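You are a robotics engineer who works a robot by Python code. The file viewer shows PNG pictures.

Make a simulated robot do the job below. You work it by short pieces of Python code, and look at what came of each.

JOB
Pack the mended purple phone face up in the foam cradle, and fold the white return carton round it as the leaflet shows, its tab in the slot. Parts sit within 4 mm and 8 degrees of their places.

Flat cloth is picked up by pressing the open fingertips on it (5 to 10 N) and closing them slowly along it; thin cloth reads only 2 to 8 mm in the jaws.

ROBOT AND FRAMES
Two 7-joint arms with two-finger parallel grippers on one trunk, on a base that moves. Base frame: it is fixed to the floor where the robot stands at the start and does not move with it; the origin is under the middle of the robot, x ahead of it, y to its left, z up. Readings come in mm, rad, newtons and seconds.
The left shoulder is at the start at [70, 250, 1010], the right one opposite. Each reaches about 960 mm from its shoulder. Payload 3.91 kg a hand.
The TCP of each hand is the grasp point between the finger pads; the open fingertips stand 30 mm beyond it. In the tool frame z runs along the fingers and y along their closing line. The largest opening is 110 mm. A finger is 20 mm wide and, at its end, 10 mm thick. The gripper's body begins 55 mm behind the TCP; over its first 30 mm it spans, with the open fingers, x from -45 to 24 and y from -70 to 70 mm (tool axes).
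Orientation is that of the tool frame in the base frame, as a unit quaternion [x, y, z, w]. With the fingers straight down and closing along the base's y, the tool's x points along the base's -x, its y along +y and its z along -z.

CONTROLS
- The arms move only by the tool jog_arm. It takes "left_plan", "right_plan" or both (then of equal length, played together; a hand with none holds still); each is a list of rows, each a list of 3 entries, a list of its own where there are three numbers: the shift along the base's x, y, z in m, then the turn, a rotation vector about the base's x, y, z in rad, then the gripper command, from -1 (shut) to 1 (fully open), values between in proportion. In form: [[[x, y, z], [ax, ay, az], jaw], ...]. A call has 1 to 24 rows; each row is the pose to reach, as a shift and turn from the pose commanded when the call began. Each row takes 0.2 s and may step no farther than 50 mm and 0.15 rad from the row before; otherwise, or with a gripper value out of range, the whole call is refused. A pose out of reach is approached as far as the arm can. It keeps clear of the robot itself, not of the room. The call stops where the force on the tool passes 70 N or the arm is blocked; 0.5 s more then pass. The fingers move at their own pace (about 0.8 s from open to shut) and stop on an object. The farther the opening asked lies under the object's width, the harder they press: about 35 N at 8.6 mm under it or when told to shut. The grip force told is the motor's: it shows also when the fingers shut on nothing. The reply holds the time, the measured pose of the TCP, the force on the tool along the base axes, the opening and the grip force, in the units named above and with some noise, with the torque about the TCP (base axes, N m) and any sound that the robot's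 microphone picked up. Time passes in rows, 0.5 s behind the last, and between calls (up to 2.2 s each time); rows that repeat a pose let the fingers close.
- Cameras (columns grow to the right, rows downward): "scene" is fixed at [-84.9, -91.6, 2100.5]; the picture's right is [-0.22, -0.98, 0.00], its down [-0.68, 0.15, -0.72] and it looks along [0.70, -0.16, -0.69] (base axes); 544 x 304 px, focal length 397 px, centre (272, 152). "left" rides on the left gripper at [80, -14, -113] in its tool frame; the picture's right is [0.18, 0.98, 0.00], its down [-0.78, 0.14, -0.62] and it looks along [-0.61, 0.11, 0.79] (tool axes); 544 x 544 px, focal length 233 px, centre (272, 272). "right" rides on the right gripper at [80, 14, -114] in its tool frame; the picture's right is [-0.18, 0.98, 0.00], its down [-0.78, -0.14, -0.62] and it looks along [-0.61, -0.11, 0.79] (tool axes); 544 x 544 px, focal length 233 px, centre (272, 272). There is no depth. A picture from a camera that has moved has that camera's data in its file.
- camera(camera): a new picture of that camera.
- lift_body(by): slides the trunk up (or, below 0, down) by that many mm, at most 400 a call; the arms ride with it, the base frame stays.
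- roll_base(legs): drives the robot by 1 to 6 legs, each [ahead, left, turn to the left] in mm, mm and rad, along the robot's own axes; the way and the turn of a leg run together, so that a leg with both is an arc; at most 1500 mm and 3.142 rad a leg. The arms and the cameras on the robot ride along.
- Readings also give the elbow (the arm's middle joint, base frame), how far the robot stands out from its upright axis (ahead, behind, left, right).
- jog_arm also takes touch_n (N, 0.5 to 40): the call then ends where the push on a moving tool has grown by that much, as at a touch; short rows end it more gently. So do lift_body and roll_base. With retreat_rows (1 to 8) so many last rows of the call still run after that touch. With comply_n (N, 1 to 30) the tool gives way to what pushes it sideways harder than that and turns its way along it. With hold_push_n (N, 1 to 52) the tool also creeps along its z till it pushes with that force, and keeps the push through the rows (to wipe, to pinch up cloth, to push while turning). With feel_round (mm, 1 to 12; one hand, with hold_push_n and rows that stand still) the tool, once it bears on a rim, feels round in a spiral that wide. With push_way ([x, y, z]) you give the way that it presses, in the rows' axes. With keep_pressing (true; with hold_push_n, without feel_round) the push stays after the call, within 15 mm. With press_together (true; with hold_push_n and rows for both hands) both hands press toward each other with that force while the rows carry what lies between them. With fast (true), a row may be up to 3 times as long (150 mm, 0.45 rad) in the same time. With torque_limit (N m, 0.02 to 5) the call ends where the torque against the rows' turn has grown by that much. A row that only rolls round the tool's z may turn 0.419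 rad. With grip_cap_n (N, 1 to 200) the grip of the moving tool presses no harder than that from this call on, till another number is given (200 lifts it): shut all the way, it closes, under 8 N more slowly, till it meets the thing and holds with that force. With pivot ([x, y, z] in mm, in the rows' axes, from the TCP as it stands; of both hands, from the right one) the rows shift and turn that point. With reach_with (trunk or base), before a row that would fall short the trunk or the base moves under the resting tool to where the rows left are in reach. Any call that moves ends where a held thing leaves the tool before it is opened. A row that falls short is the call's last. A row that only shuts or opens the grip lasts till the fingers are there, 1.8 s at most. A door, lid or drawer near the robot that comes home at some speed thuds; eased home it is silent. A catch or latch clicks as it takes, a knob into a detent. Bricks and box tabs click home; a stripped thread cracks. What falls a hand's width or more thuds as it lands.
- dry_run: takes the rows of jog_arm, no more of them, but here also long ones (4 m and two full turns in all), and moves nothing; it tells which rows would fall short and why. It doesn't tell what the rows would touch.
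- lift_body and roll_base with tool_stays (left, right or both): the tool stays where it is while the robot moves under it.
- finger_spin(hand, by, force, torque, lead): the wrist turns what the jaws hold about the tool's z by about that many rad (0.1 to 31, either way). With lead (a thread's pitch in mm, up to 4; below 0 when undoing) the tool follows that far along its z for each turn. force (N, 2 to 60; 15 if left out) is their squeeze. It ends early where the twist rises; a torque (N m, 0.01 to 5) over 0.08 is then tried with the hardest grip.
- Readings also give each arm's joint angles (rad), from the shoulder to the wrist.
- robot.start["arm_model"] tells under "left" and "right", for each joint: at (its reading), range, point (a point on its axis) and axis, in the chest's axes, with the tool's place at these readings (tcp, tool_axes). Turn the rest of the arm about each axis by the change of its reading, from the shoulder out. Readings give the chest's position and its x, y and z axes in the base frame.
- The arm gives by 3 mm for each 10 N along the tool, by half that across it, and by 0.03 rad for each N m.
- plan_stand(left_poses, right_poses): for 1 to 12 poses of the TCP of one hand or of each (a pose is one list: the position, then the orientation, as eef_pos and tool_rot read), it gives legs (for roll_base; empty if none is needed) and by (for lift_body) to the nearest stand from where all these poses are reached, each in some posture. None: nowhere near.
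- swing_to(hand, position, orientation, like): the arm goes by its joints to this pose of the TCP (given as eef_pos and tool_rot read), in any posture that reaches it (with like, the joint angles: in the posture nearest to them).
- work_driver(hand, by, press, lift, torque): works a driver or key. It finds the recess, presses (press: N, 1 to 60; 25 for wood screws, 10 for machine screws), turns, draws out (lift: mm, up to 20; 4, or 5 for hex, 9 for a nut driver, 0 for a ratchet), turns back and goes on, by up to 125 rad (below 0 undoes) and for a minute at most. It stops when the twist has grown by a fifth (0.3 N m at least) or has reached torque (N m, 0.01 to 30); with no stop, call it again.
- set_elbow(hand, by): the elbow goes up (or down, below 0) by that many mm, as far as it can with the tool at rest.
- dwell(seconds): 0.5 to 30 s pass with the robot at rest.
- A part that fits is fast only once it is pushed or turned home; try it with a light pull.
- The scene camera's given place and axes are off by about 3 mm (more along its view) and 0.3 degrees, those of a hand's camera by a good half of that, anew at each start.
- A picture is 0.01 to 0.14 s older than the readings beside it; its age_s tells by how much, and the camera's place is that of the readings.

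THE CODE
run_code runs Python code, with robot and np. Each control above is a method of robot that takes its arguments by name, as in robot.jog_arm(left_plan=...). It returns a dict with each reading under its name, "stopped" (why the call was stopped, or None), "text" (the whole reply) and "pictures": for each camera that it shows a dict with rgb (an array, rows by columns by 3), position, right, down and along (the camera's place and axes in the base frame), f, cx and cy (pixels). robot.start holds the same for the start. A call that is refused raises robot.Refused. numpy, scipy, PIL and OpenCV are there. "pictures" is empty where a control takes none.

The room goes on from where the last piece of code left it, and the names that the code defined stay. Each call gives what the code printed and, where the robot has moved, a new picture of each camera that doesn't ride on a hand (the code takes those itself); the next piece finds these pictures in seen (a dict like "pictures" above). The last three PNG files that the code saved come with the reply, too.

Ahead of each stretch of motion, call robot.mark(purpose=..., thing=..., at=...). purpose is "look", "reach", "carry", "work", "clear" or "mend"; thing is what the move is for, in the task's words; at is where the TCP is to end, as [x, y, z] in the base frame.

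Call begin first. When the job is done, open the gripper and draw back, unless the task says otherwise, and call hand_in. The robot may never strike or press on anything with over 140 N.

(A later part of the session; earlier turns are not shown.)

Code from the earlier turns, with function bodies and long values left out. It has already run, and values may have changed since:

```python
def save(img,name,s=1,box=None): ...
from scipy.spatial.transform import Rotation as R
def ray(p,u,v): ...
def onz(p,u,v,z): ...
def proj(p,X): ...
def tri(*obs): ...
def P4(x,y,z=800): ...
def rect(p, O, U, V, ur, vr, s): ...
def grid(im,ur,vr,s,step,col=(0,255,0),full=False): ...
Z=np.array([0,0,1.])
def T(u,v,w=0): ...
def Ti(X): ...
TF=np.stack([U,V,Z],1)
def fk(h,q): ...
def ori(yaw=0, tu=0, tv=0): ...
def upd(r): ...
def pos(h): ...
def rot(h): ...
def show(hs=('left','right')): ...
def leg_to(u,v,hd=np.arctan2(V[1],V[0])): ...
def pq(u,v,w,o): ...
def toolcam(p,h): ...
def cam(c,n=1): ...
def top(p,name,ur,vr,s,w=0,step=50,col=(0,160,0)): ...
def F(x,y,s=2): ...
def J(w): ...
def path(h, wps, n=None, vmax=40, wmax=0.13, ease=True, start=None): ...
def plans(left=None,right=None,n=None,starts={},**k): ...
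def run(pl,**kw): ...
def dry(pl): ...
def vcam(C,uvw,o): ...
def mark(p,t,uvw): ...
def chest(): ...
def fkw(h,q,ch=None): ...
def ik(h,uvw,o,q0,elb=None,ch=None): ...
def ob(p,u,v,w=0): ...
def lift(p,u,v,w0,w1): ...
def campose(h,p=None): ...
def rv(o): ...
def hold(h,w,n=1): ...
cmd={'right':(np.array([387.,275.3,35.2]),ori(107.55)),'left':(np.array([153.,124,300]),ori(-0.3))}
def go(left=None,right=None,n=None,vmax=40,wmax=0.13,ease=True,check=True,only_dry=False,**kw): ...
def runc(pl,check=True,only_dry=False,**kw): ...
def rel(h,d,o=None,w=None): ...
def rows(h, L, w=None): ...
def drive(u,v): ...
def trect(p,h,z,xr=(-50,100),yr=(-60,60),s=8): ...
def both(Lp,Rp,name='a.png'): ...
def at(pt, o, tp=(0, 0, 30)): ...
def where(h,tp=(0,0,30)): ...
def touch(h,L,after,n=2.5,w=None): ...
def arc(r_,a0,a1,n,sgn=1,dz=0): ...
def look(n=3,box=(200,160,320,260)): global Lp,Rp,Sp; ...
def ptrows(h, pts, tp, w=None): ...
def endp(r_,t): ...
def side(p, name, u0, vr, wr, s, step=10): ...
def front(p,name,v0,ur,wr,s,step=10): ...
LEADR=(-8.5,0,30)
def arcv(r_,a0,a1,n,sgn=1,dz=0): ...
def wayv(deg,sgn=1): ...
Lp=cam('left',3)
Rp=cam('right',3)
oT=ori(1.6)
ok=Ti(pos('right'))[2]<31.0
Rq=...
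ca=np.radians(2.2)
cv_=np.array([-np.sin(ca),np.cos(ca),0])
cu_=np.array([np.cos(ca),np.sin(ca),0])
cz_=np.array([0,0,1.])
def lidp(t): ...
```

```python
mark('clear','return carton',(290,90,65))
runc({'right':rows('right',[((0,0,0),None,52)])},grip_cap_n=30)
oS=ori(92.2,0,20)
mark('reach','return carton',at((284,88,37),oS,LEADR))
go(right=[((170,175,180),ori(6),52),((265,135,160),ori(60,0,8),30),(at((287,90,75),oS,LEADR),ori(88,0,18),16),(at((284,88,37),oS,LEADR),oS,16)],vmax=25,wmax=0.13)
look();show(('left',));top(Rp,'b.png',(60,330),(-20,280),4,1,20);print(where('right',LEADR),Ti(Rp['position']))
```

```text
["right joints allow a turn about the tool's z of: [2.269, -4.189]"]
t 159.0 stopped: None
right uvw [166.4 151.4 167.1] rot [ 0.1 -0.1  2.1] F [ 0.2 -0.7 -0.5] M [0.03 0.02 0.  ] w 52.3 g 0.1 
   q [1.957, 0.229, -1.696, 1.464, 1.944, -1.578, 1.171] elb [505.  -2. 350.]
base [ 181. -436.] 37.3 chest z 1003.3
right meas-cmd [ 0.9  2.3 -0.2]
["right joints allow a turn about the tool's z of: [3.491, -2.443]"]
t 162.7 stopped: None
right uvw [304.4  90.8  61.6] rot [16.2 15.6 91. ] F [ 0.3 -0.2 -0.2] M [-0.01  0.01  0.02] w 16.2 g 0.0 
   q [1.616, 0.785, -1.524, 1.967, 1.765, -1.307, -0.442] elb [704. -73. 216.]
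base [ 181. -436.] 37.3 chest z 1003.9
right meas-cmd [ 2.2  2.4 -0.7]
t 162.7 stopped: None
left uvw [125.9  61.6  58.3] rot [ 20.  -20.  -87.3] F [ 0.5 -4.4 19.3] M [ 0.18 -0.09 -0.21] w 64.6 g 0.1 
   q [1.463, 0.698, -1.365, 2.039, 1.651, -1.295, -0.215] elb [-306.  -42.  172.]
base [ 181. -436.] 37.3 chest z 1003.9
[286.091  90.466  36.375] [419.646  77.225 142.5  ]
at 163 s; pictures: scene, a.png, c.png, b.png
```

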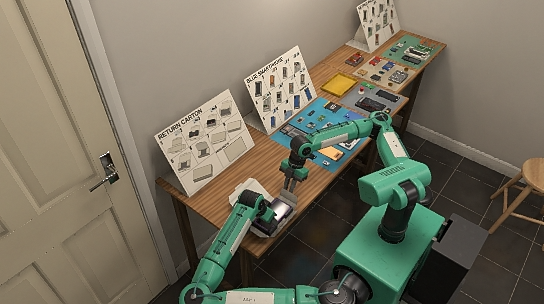

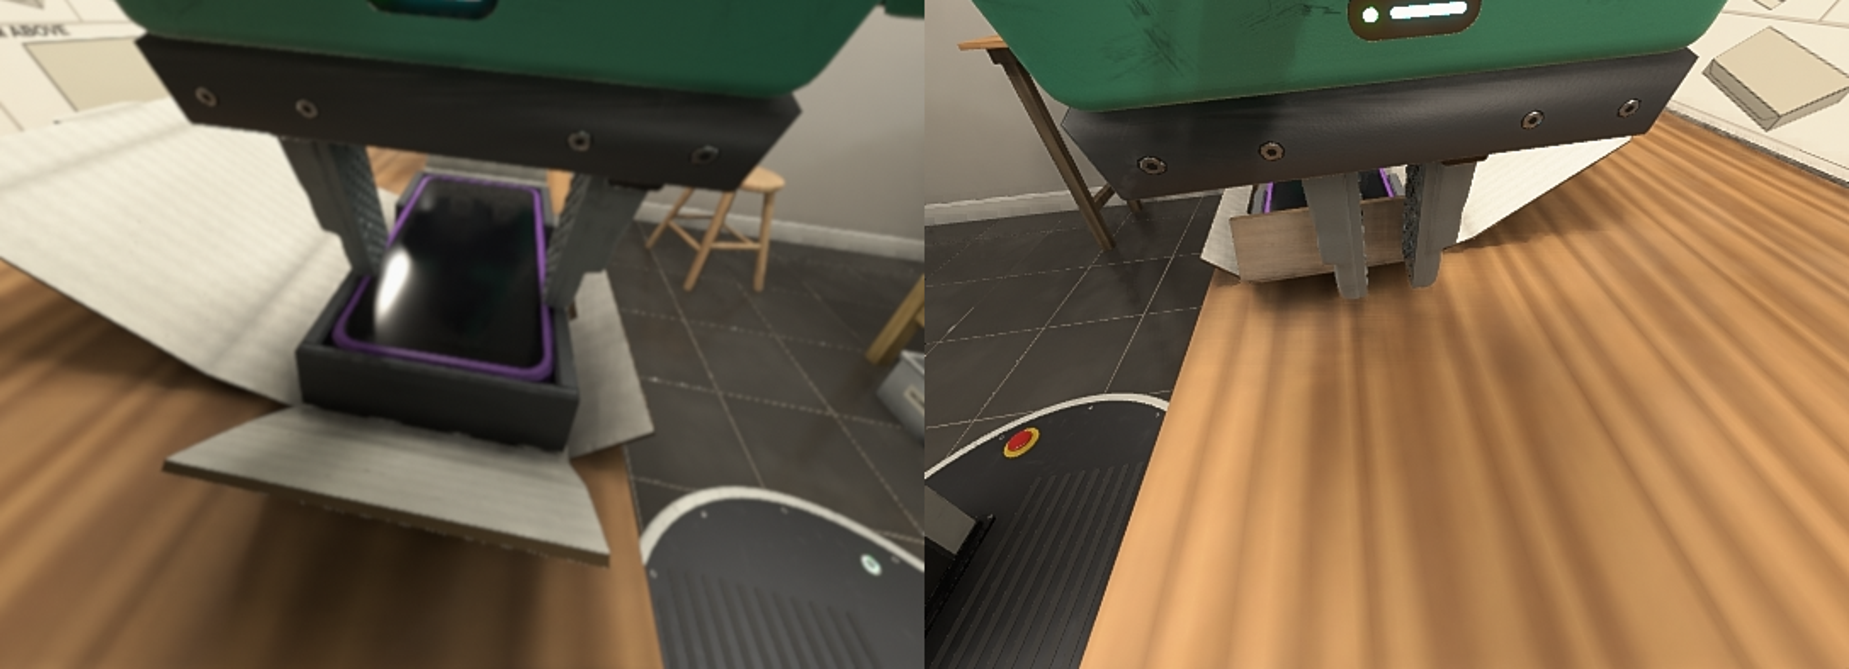

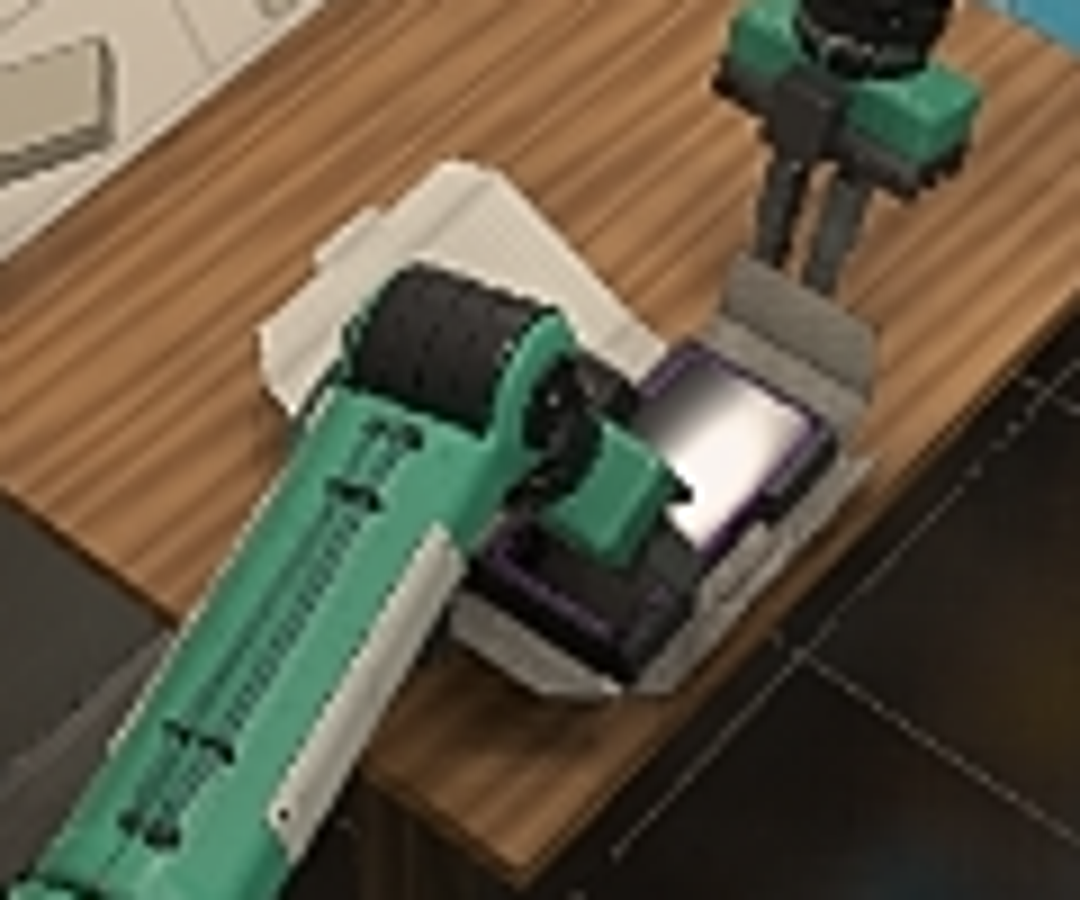

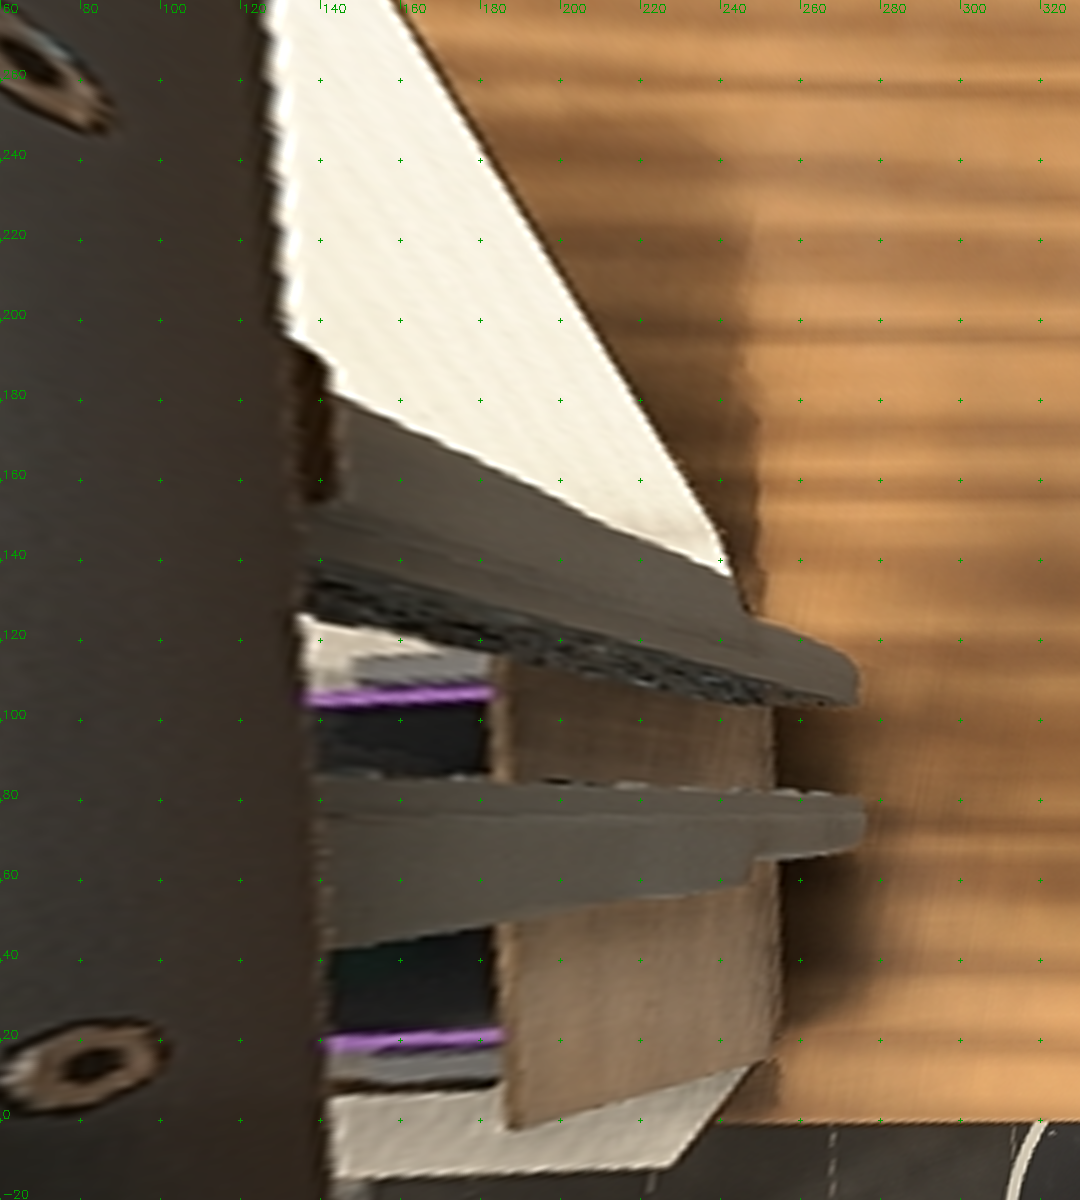

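```python
mark('work','return carton',at((212,83,37),oS,LEADR))
runc({'right':ptrows('right',[(u,85-(284-u)*0.038,w) for u,w in [(276,37),(267,38),(258,39),(250,40),(244,43),(237,45),(229,45),(221,43),(215,41),(212,39.5)]],LEADR)},touch_n=14)
runc({'right':rows('right',[(0,0,-0.5)]*2)},hold_push_n=7,keep_pressing=True,push_way=[0,0,-1])
look();show(('left',));top(Rp,'b.png',(120,320),(-10,150),7,30,10);print(where('right',(11.5,0,30)),Ti(Rp['position']))
```

```text
["right joints allow a turn about the tool's z of: [3.316, -2.618]"]
t 166.1 stopped: None
right uvw [232.   85.6  66. ] rot [16.  15.4 91. ] F [ 1.5 -0.2  0.6] M [-0.   -0.02 -0.02] w 16.3 g 0.3 
   q [1.634, 0.616, -1.532, 1.934, 1.733, -1.285, -0.302] elb [649. -33. 225.]
base [ 181. -436.] 37.3 chest z 1003.6
right meas-cmd [1.8 3.  1.2]
["right joints allow a turn about the tool's z of: [3.316, -2.618]"]
t 166.9 stopped: None
right uvw [230.7  84.4  61.6] rot [16.3 15.5 91. ] F [-0.  -1.   2.5] M [ 0.    0.02 -0.04] w 16.2 g 0.4 
   q [1.627, 0.616, -1.536, 1.934, 1.726, -1.279, -0.302] elb [648. -32. 222.]
base [ 181. -436.] 37.3 chest z 1003.6
right meas-cmd [0. 0. 0.]
t 166.9 stopped: None
left uvw [126.3  61.3  58.3] rot [ 20.  -20.1 -87.4] F [ 2.7 -5.8 17.4] M [ 0.25 -0.13 -0.14] w 64.4 g 0.1 
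   q [1.461, 0.696, -1.363, 2.04, 1.653, -1.293, -0.216] elb [-306.  -42.  172.]
base [ 181. -436.] 37.3 chest z 1003.6
[231.139  84.856  29.479] [345.766  70.797 142.6  ]
at 167 s; pictures: scene, a.png, c.png, b.png
```

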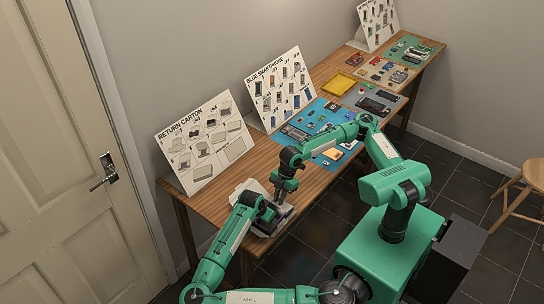

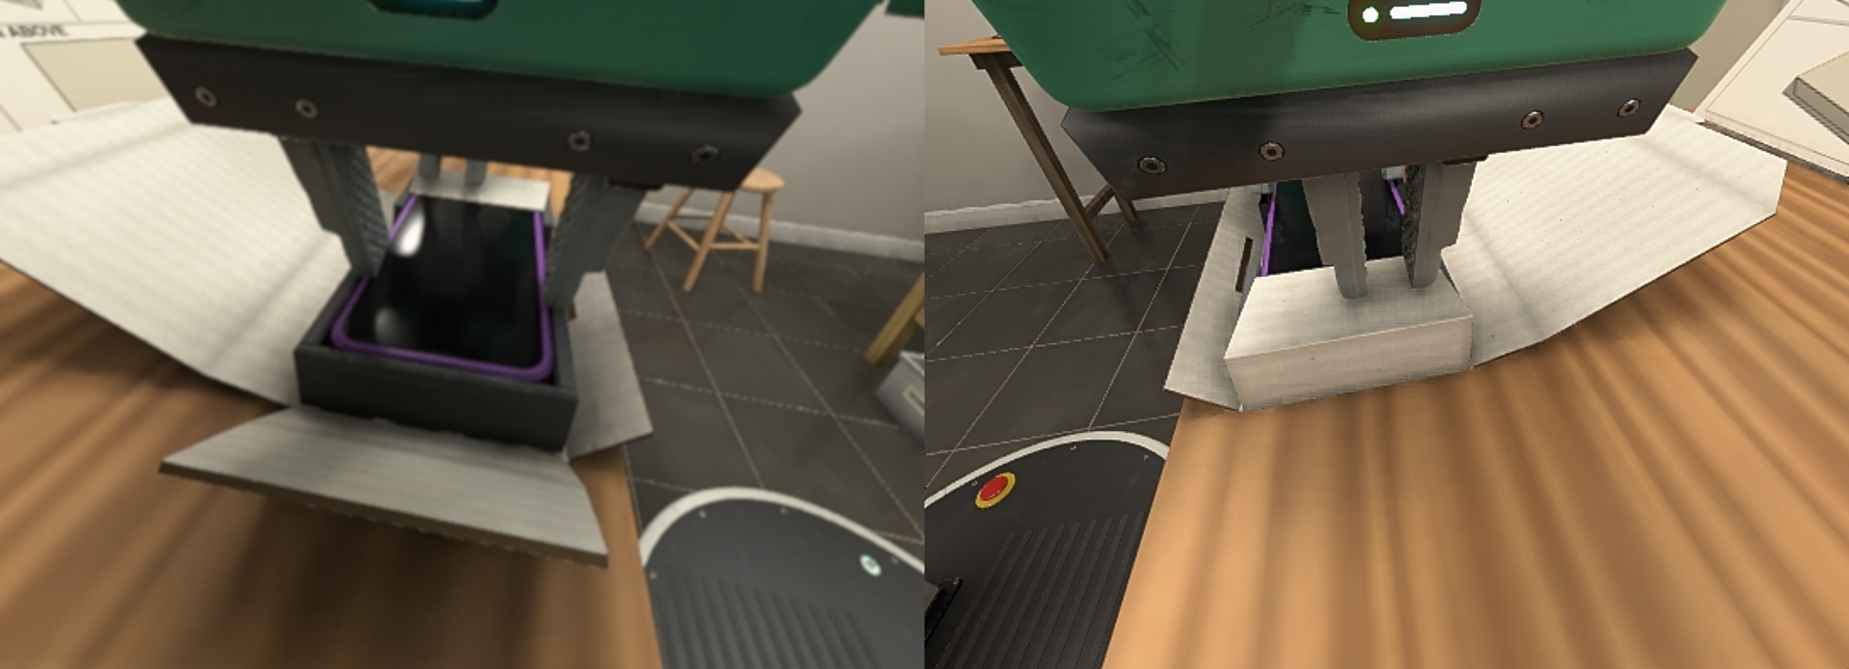

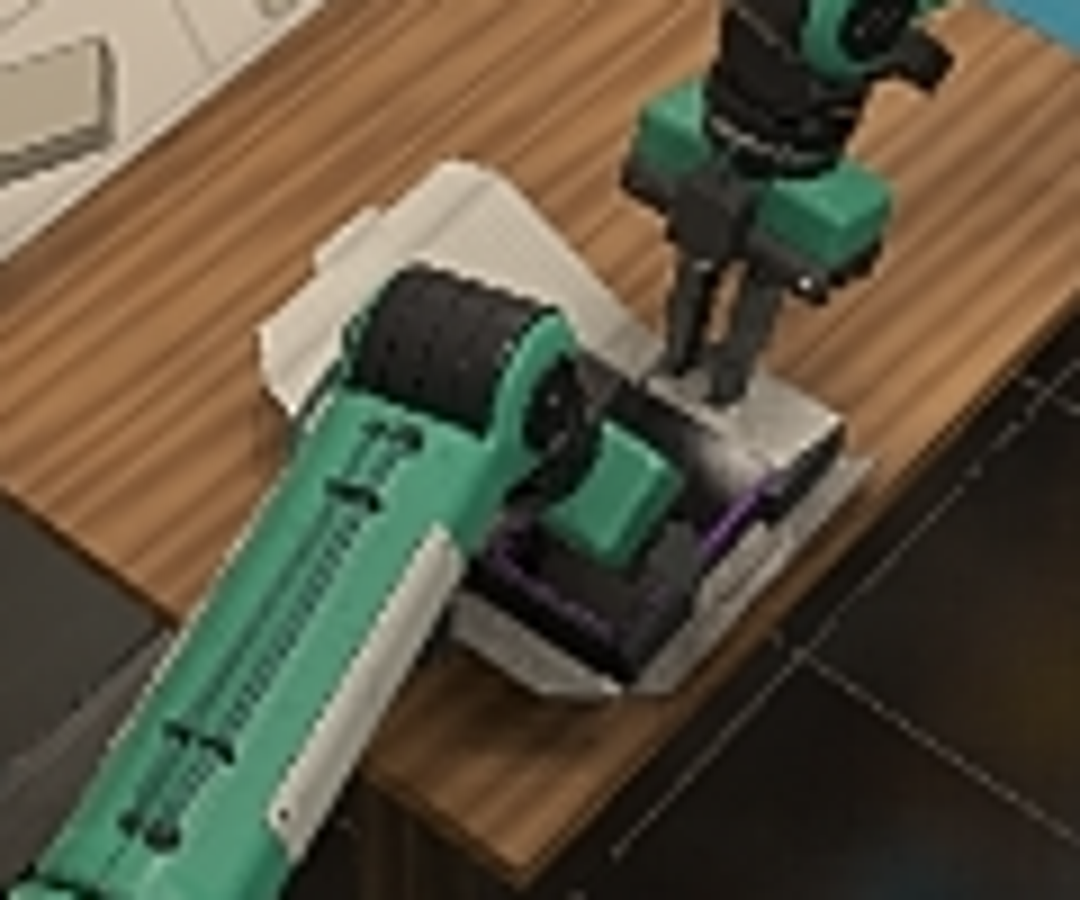

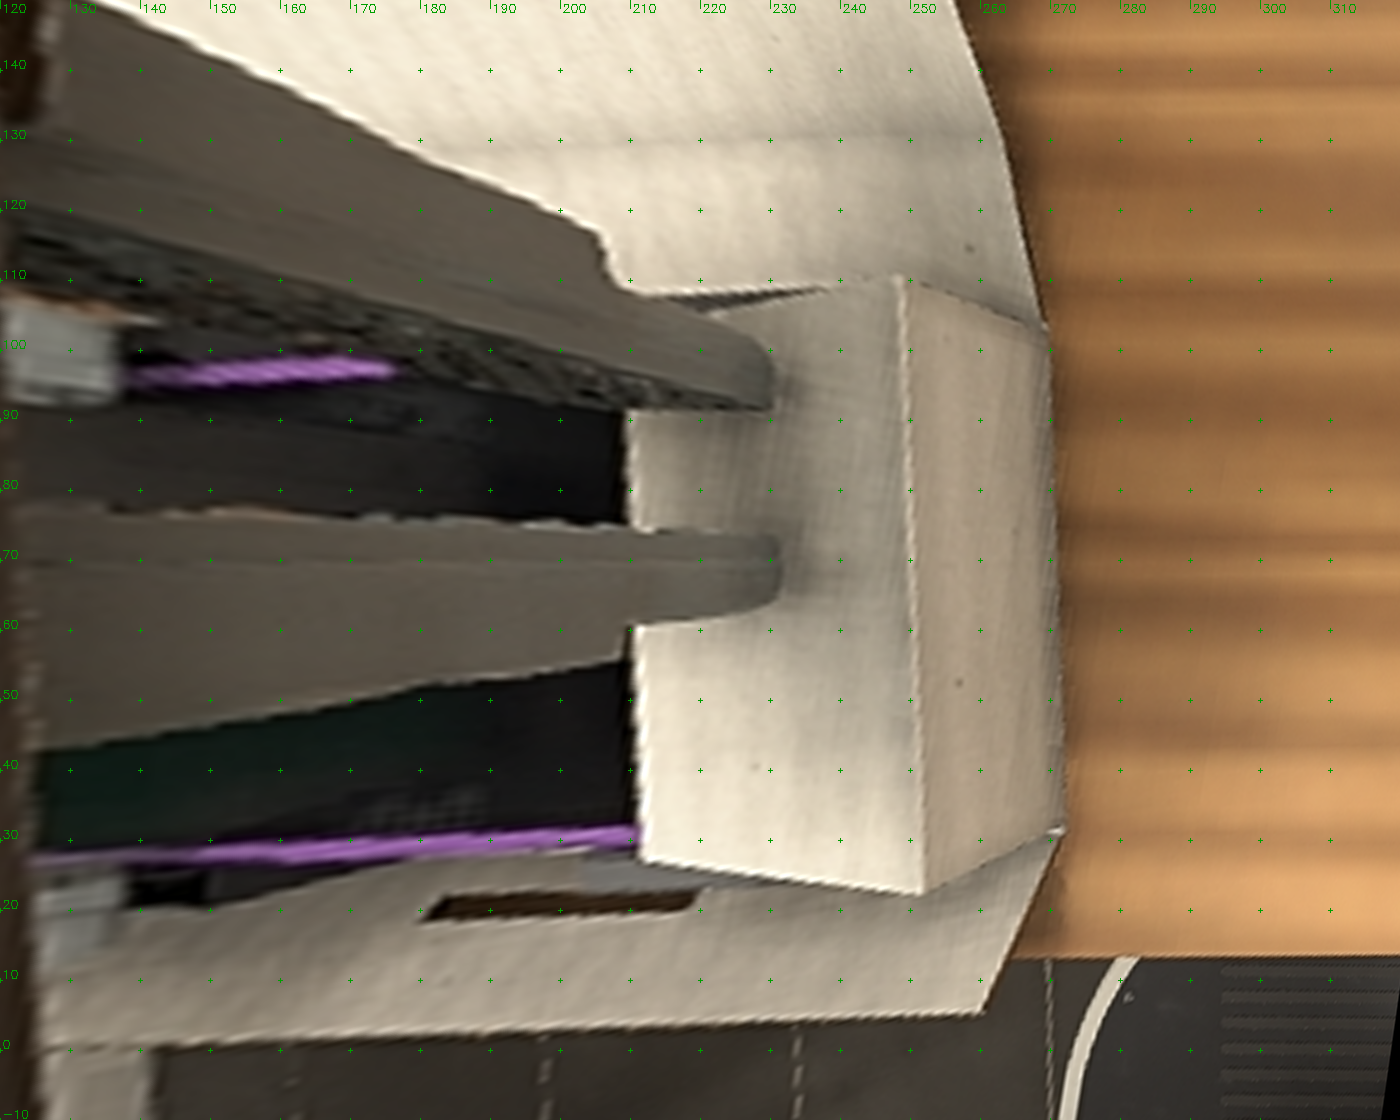

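```python
TR=(11.5,0,30)
def oc(tu=0,tv=0,yaw=0): return R.from_rotvec(Z*ca)*ori(yaw,tu,tv)
oA=oc(35)
cmd['left']=(np.array([125.5,62,54.]),ori(-88.6,0,-25))
mark('reach','return carton',at((86,28,37),oA,TR))
go(left=[((122,60,92),ori(-82,2,-22),66),(at((88,29,78),oA,TR),oc(32,-2,-6),108),(at((86,28,38),oA,TR),oA,110)],vmax=16,wmax=0.125)
look();show(('right',));print(where('left',TR),Ti(Lp['position']));front(Lp,'b.png',18,(0,280),(-20,100),5)
```

```text
["left joints allow a turn about the tool's z of: [5.411, -1.396]"]
t 170.9 stopped: None
left uvw [85.6 22.1 65.3] rot [35.4  0.4  2.2] F [-0.4 -0.7 -0.8] M [-0.   -0.05  0.01] w 108.4 g 0.1 
   q [1.607, 0.595, -1.531, 2.403, 1.033, -1.747, 1.798] elb [-274.  -20.  211.]
base [ 181. -436.] 37.3 chest z 998.9
left meas-cmd [-0.7  1.9 -3.9]
t 170.9 stopped: None
right uvw [230.5  84.8  61.4] rot [16.  15.7 91. ] F [ 0.3 -1.6  6.4] M [-0.11  0.01 -0.01] w 16.2 g 0.6 
   q [1.63, 0.616, -1.531, 1.936, 1.731, -1.283, -0.302] elb [647. -32. 222.]
base [ 181. -436.] 37.3 chest z 998.9
[85.392 30.06  34.178] [ 104.809 -106.202  111.7  ]
at 171 s; pictures: scene, a.png, c.png, b.png
```

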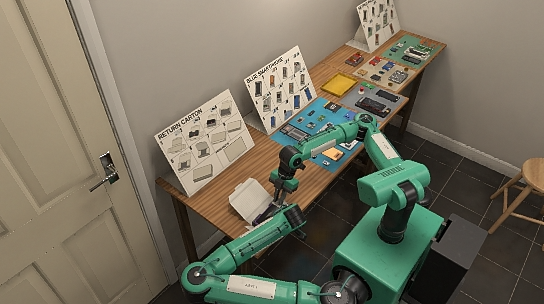

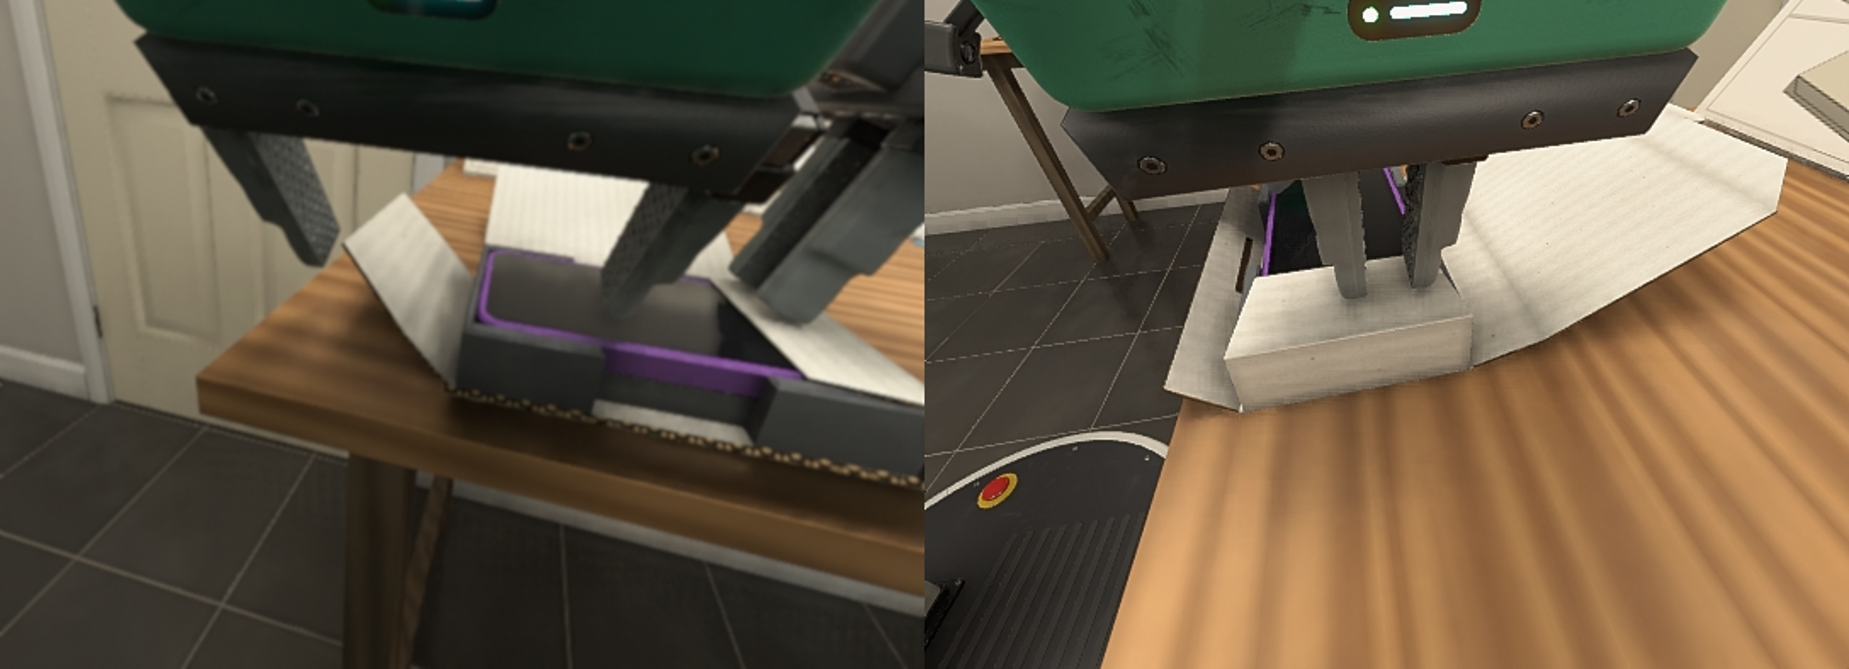

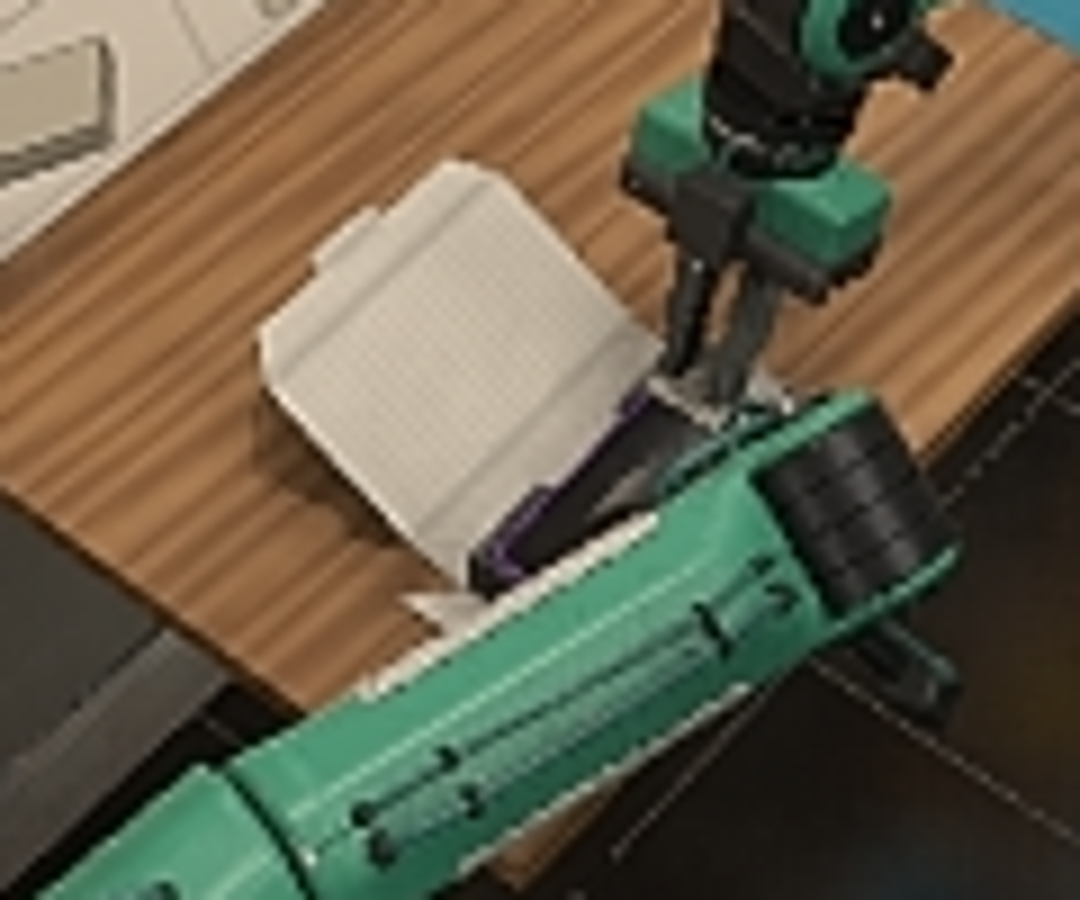

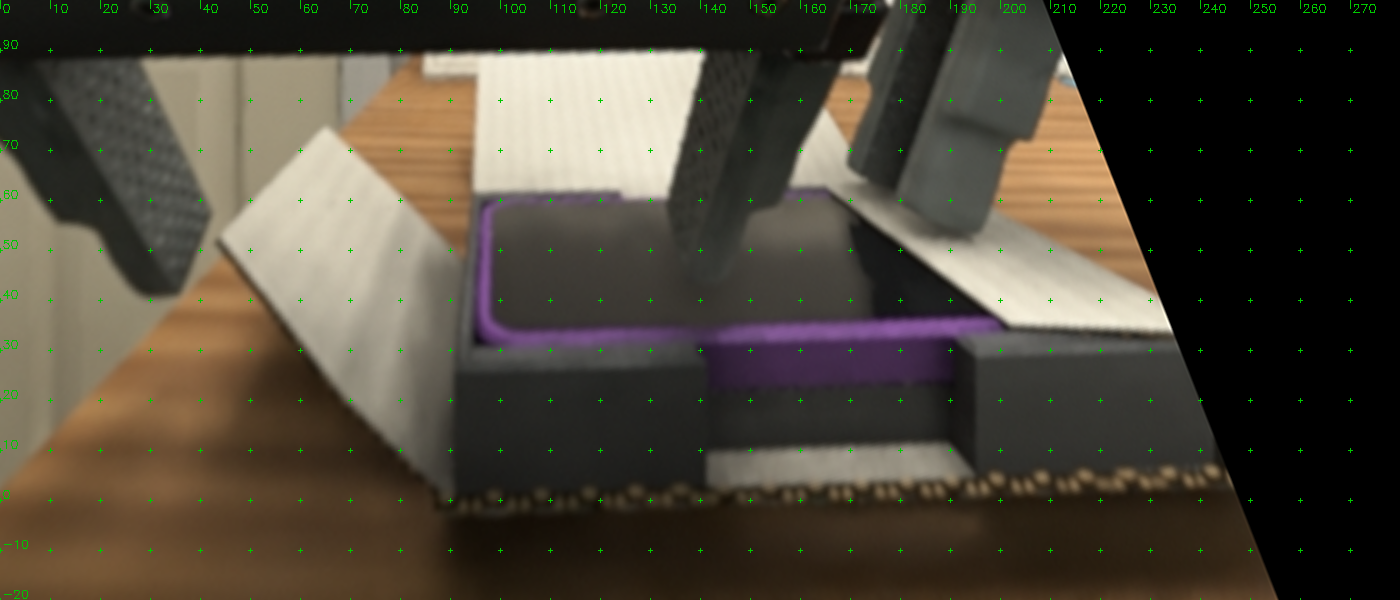

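```python
mark('work','return carton',at((170.2,31,31),oA,TR))
runc({'left':ptrows('left',[(u,31-(170-u)*0.038,w) for u,w in [(95,38),(104,42),(115,46),(127,46),(137,44),(144,42),(150,44),(157,45),(163,42),(168,37.5),(170.2,33.5)]],TR)},touch_n=14)
look();show(('right',));print(where('left',TR),Ti(Lp['position']));front(Lp,'b.png',20,(40,300),(-20,100),5)
```

```text
["left joints allow a turn about the tool's z of: [5.236, -1.222]"]
t 175.0 stopped: None
left uvw [170.8  25.8  61.7] rot [35.3  0.7  2.1] F [ 0.1 -1.1  0.4] M [0.03 0.13 0.01] w 108.5 g 0.3 
   q [1.646, 0.34, -1.587, 2.255, 1.054, -1.761, 1.915] elb [-182.   21.  231.]
base [ 181. -436.] 37.3 chest z 1001.7
left meas-cmd [ 0.3  2.6 -3. ]
t 175.0 stopped: None
right uvw [231.8  85.8  61. ] rot [16.1 15.5 91. ] F [ 1.2 -0.6  7.4] M [-0.06 -0.03  0.03] w 16.2 g 0.7 
   q [1.628, 0.616, -1.532, 1.936, 1.728, -1.283, -0.302] elb [649. -31. 219.]
base [ 181. -436.] 37.3 chest z 1001.7
[170.442  33.761  30.575] [ 189.032 -103.25   108.3  ]
at 175 s; pictures: scene, a.png, c.png, b.png
```

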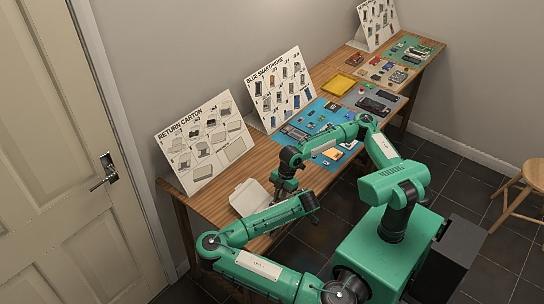

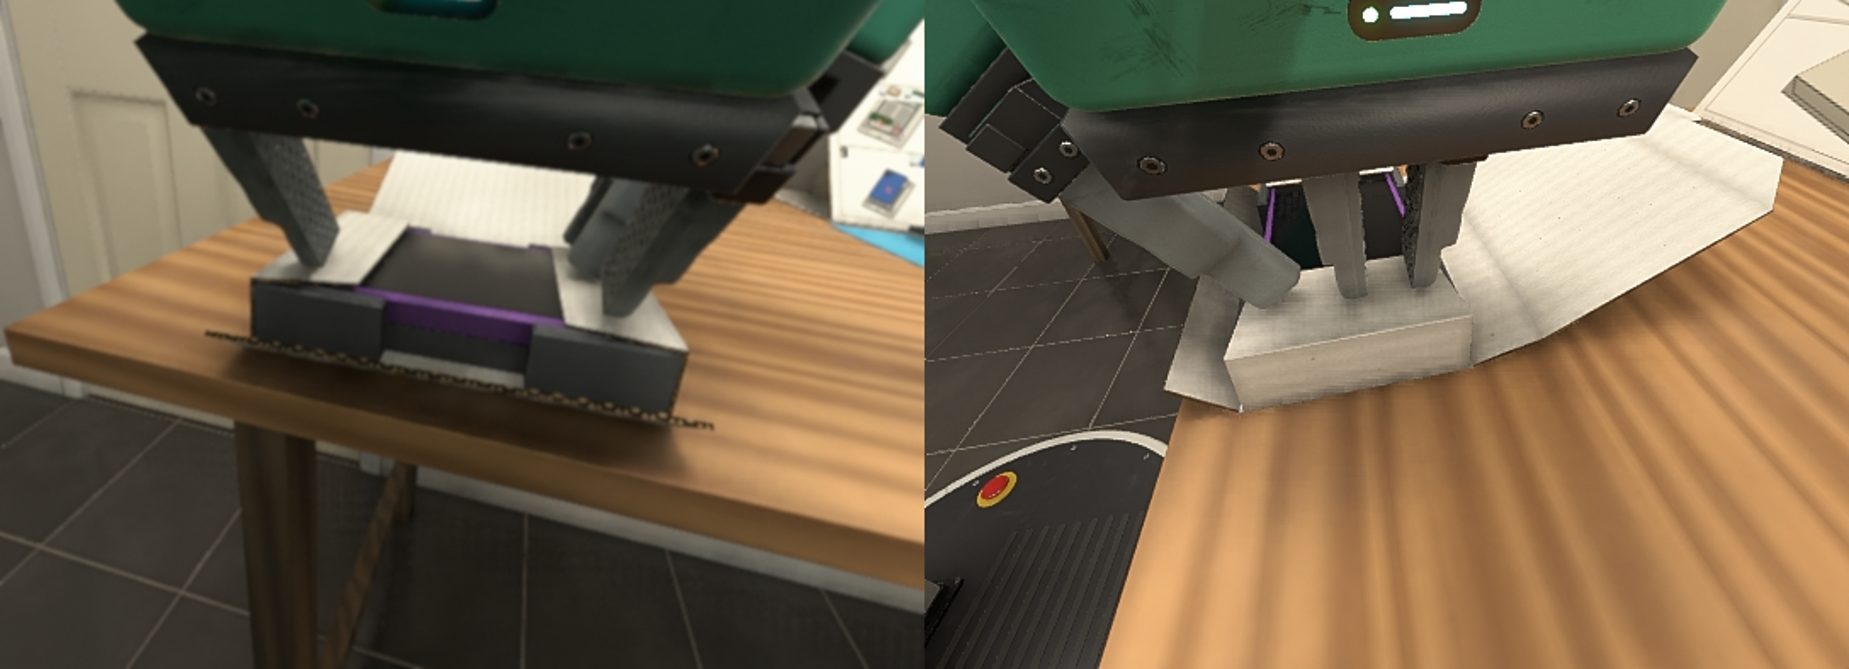

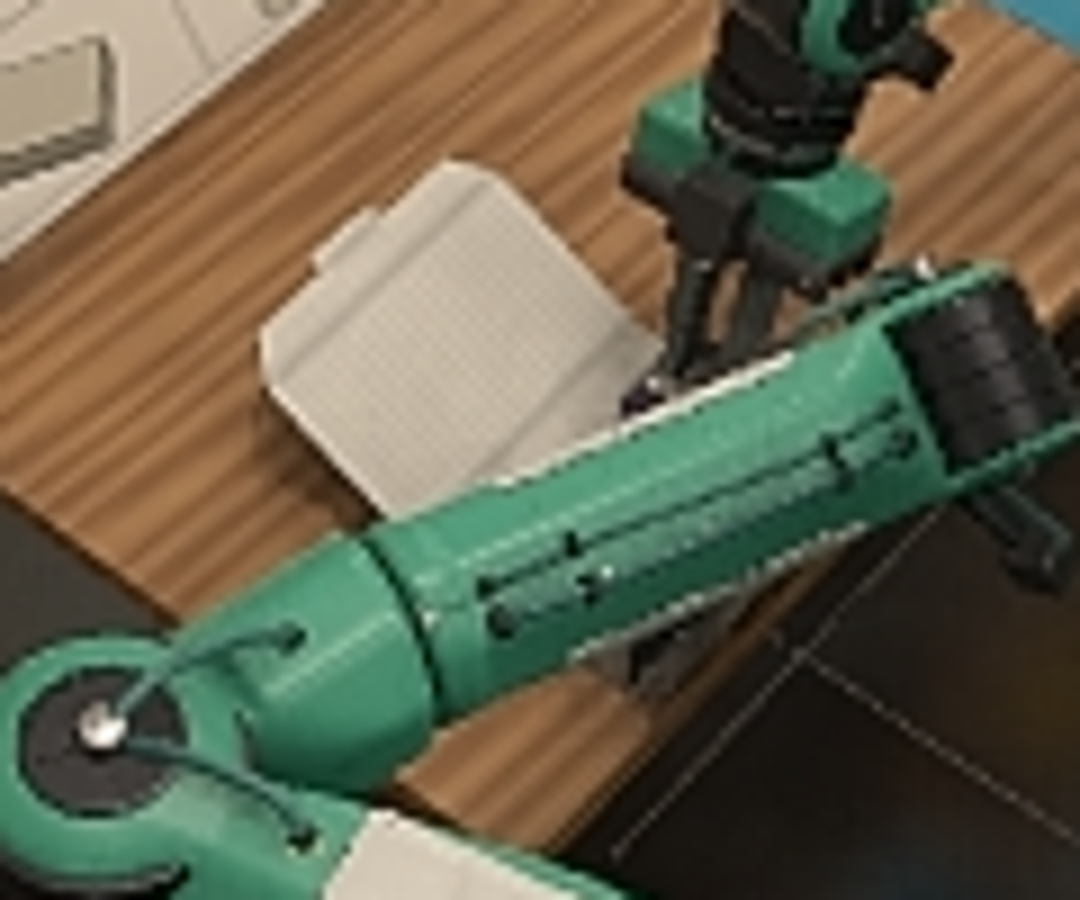

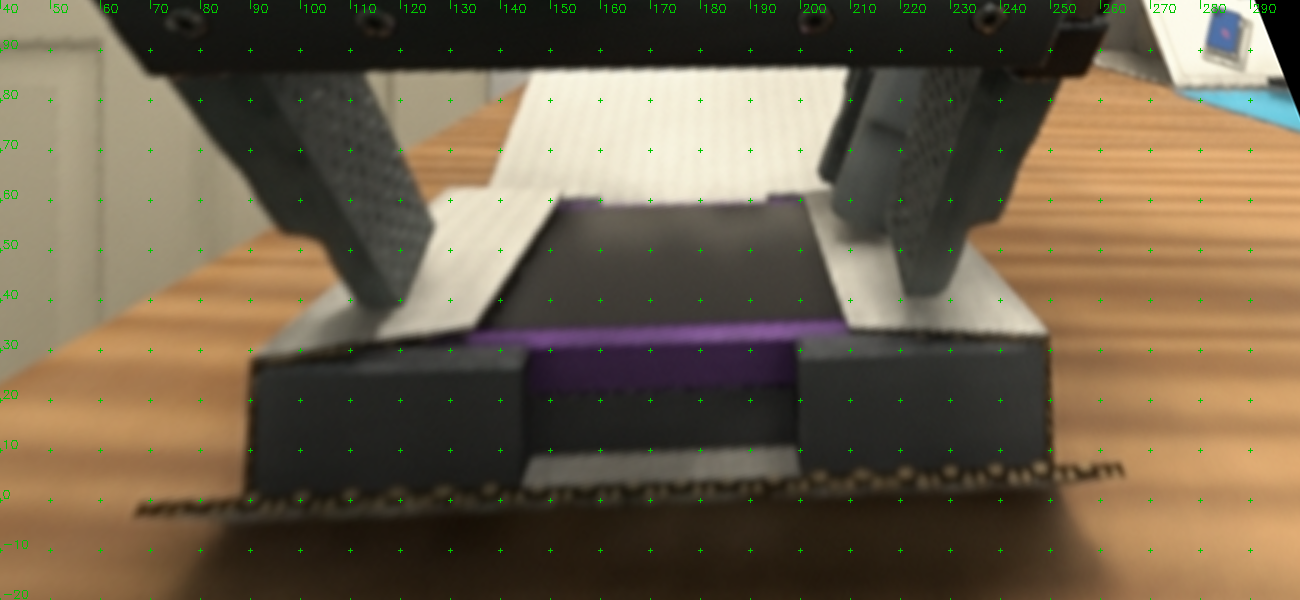

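```python
runc({'left':rows('left',[(0,0,-0.5)]*3)},hold_push_n=12,keep_pressing=True,push_way=[0,0,-1])
Cc=np.array([169,63.4,0.])
def K(x,y,z): return Cc+cu_*x+cv_*y+cz_*z
def Ki(p): p=np.array(p)-Cc; return np.array([p@cu_,p@cv_,p[2]])
def kside(p,name,x,yr,zr,s,step=10,ret=False):
    im=grid(rect(p,T(*K(x,0,0)),TF@cv_,Z,yr,zr,s),yr,zr,s,step,(0,200,0))
    if ret: return im
    save(im,name)
Rp=cam('right',3);kside(Rp,'a.png',81.8,(-90,220),(-20,110),5)
```

```text
["left joints allow a turn about the tool's z of: [5.236, -1.222]"]
t 175.7 stopped: None
left uvw [169.8  24.9  59.9] rot [35.6  0.7  2.4] F [ 0.4 -0.  11.1] M [0.12 0.21 0.01] w 108.5 g 0.4 
   q [1.642, 0.339, -1.592, 2.257, 1.042, -1.761, 1.918] elb [-179.   19.  228.]
base [ 181. -436.] 37.3 chest z 1001.9
left meas-cmd [0. 0. 0.]
at 176 s; pictures: scene, a.png
```

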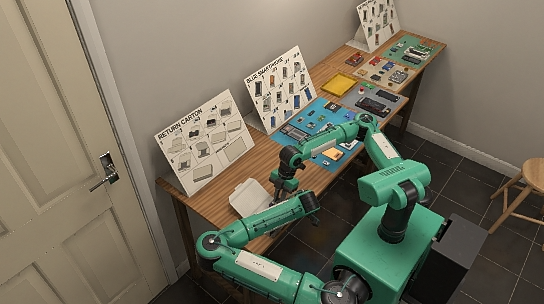

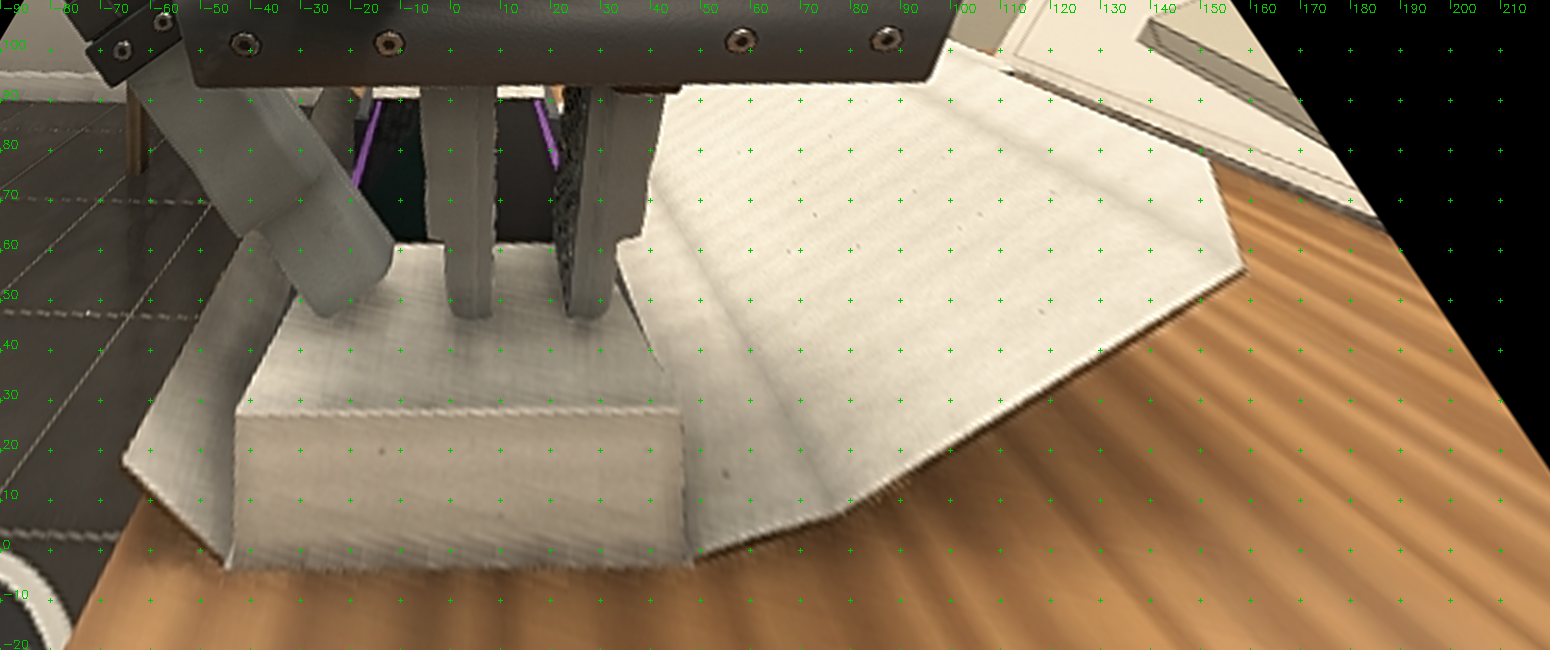

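```python
Cc=np.array([169,64.4,0.])
oB=oc(0,0,90);BP=(1.5,-12,30)
cmd['right']=(np.array([231,84.8,59.5]),oS)
mark('reach','return carton',at(K(0,190,67),oB,BP))
go(right=[((236,92,90),None,18),((205,190,125),oc(0,8,90),24),(at(K(0,191,84),oB,BP),oB,24),(at(K(0,191,68),oB,BP),oB,24)],vmax=24)
look();show(('left',));print(Ki(where('right',BP)),Ki(Ti(Rp['position'])))
kside(Rp,'b.png',21.2,(130,230),(35,105),12,5)
```

```text
["right joints allow a turn about the tool's z of: [3.665, -2.269]"]
t 178.4 stopped: None
right uvw [161.5 241.9  95.8] rot [-0.  -0.1 92.4] F [ 0.4 -0.1 -0.7] M [-0.   -0.02  0.01] w 23.2 g 0.0 
   q [1.74, 0.126, -1.621, 1.148, 1.73, -1.613, -0.599] elb [465.  24. 270.]
base [ 181. -436.] 37.3 chest z 1002.8
right meas-cmd [ 0.9 -1.3 -2.2]
t 178.4 stopped: None
left uvw [169.7  24.9  59.9] rot [35.6  0.7  2.4] F [ 2. -0. 12.] M [0.12 0.19 0.05] w 108.4 g 0.3 
   q [1.642, 0.337, -1.593, 2.258, 1.038, -1.763, 1.922] elb [-181.   21.  230.]
base [ 181. -436.] 37.3 chest z 1002.8
[  0.843 189.713  65.813] [ 79.749 163.652 210.3  ]
at 178 s; pictures: scene, a.png, c.png, b.png
```

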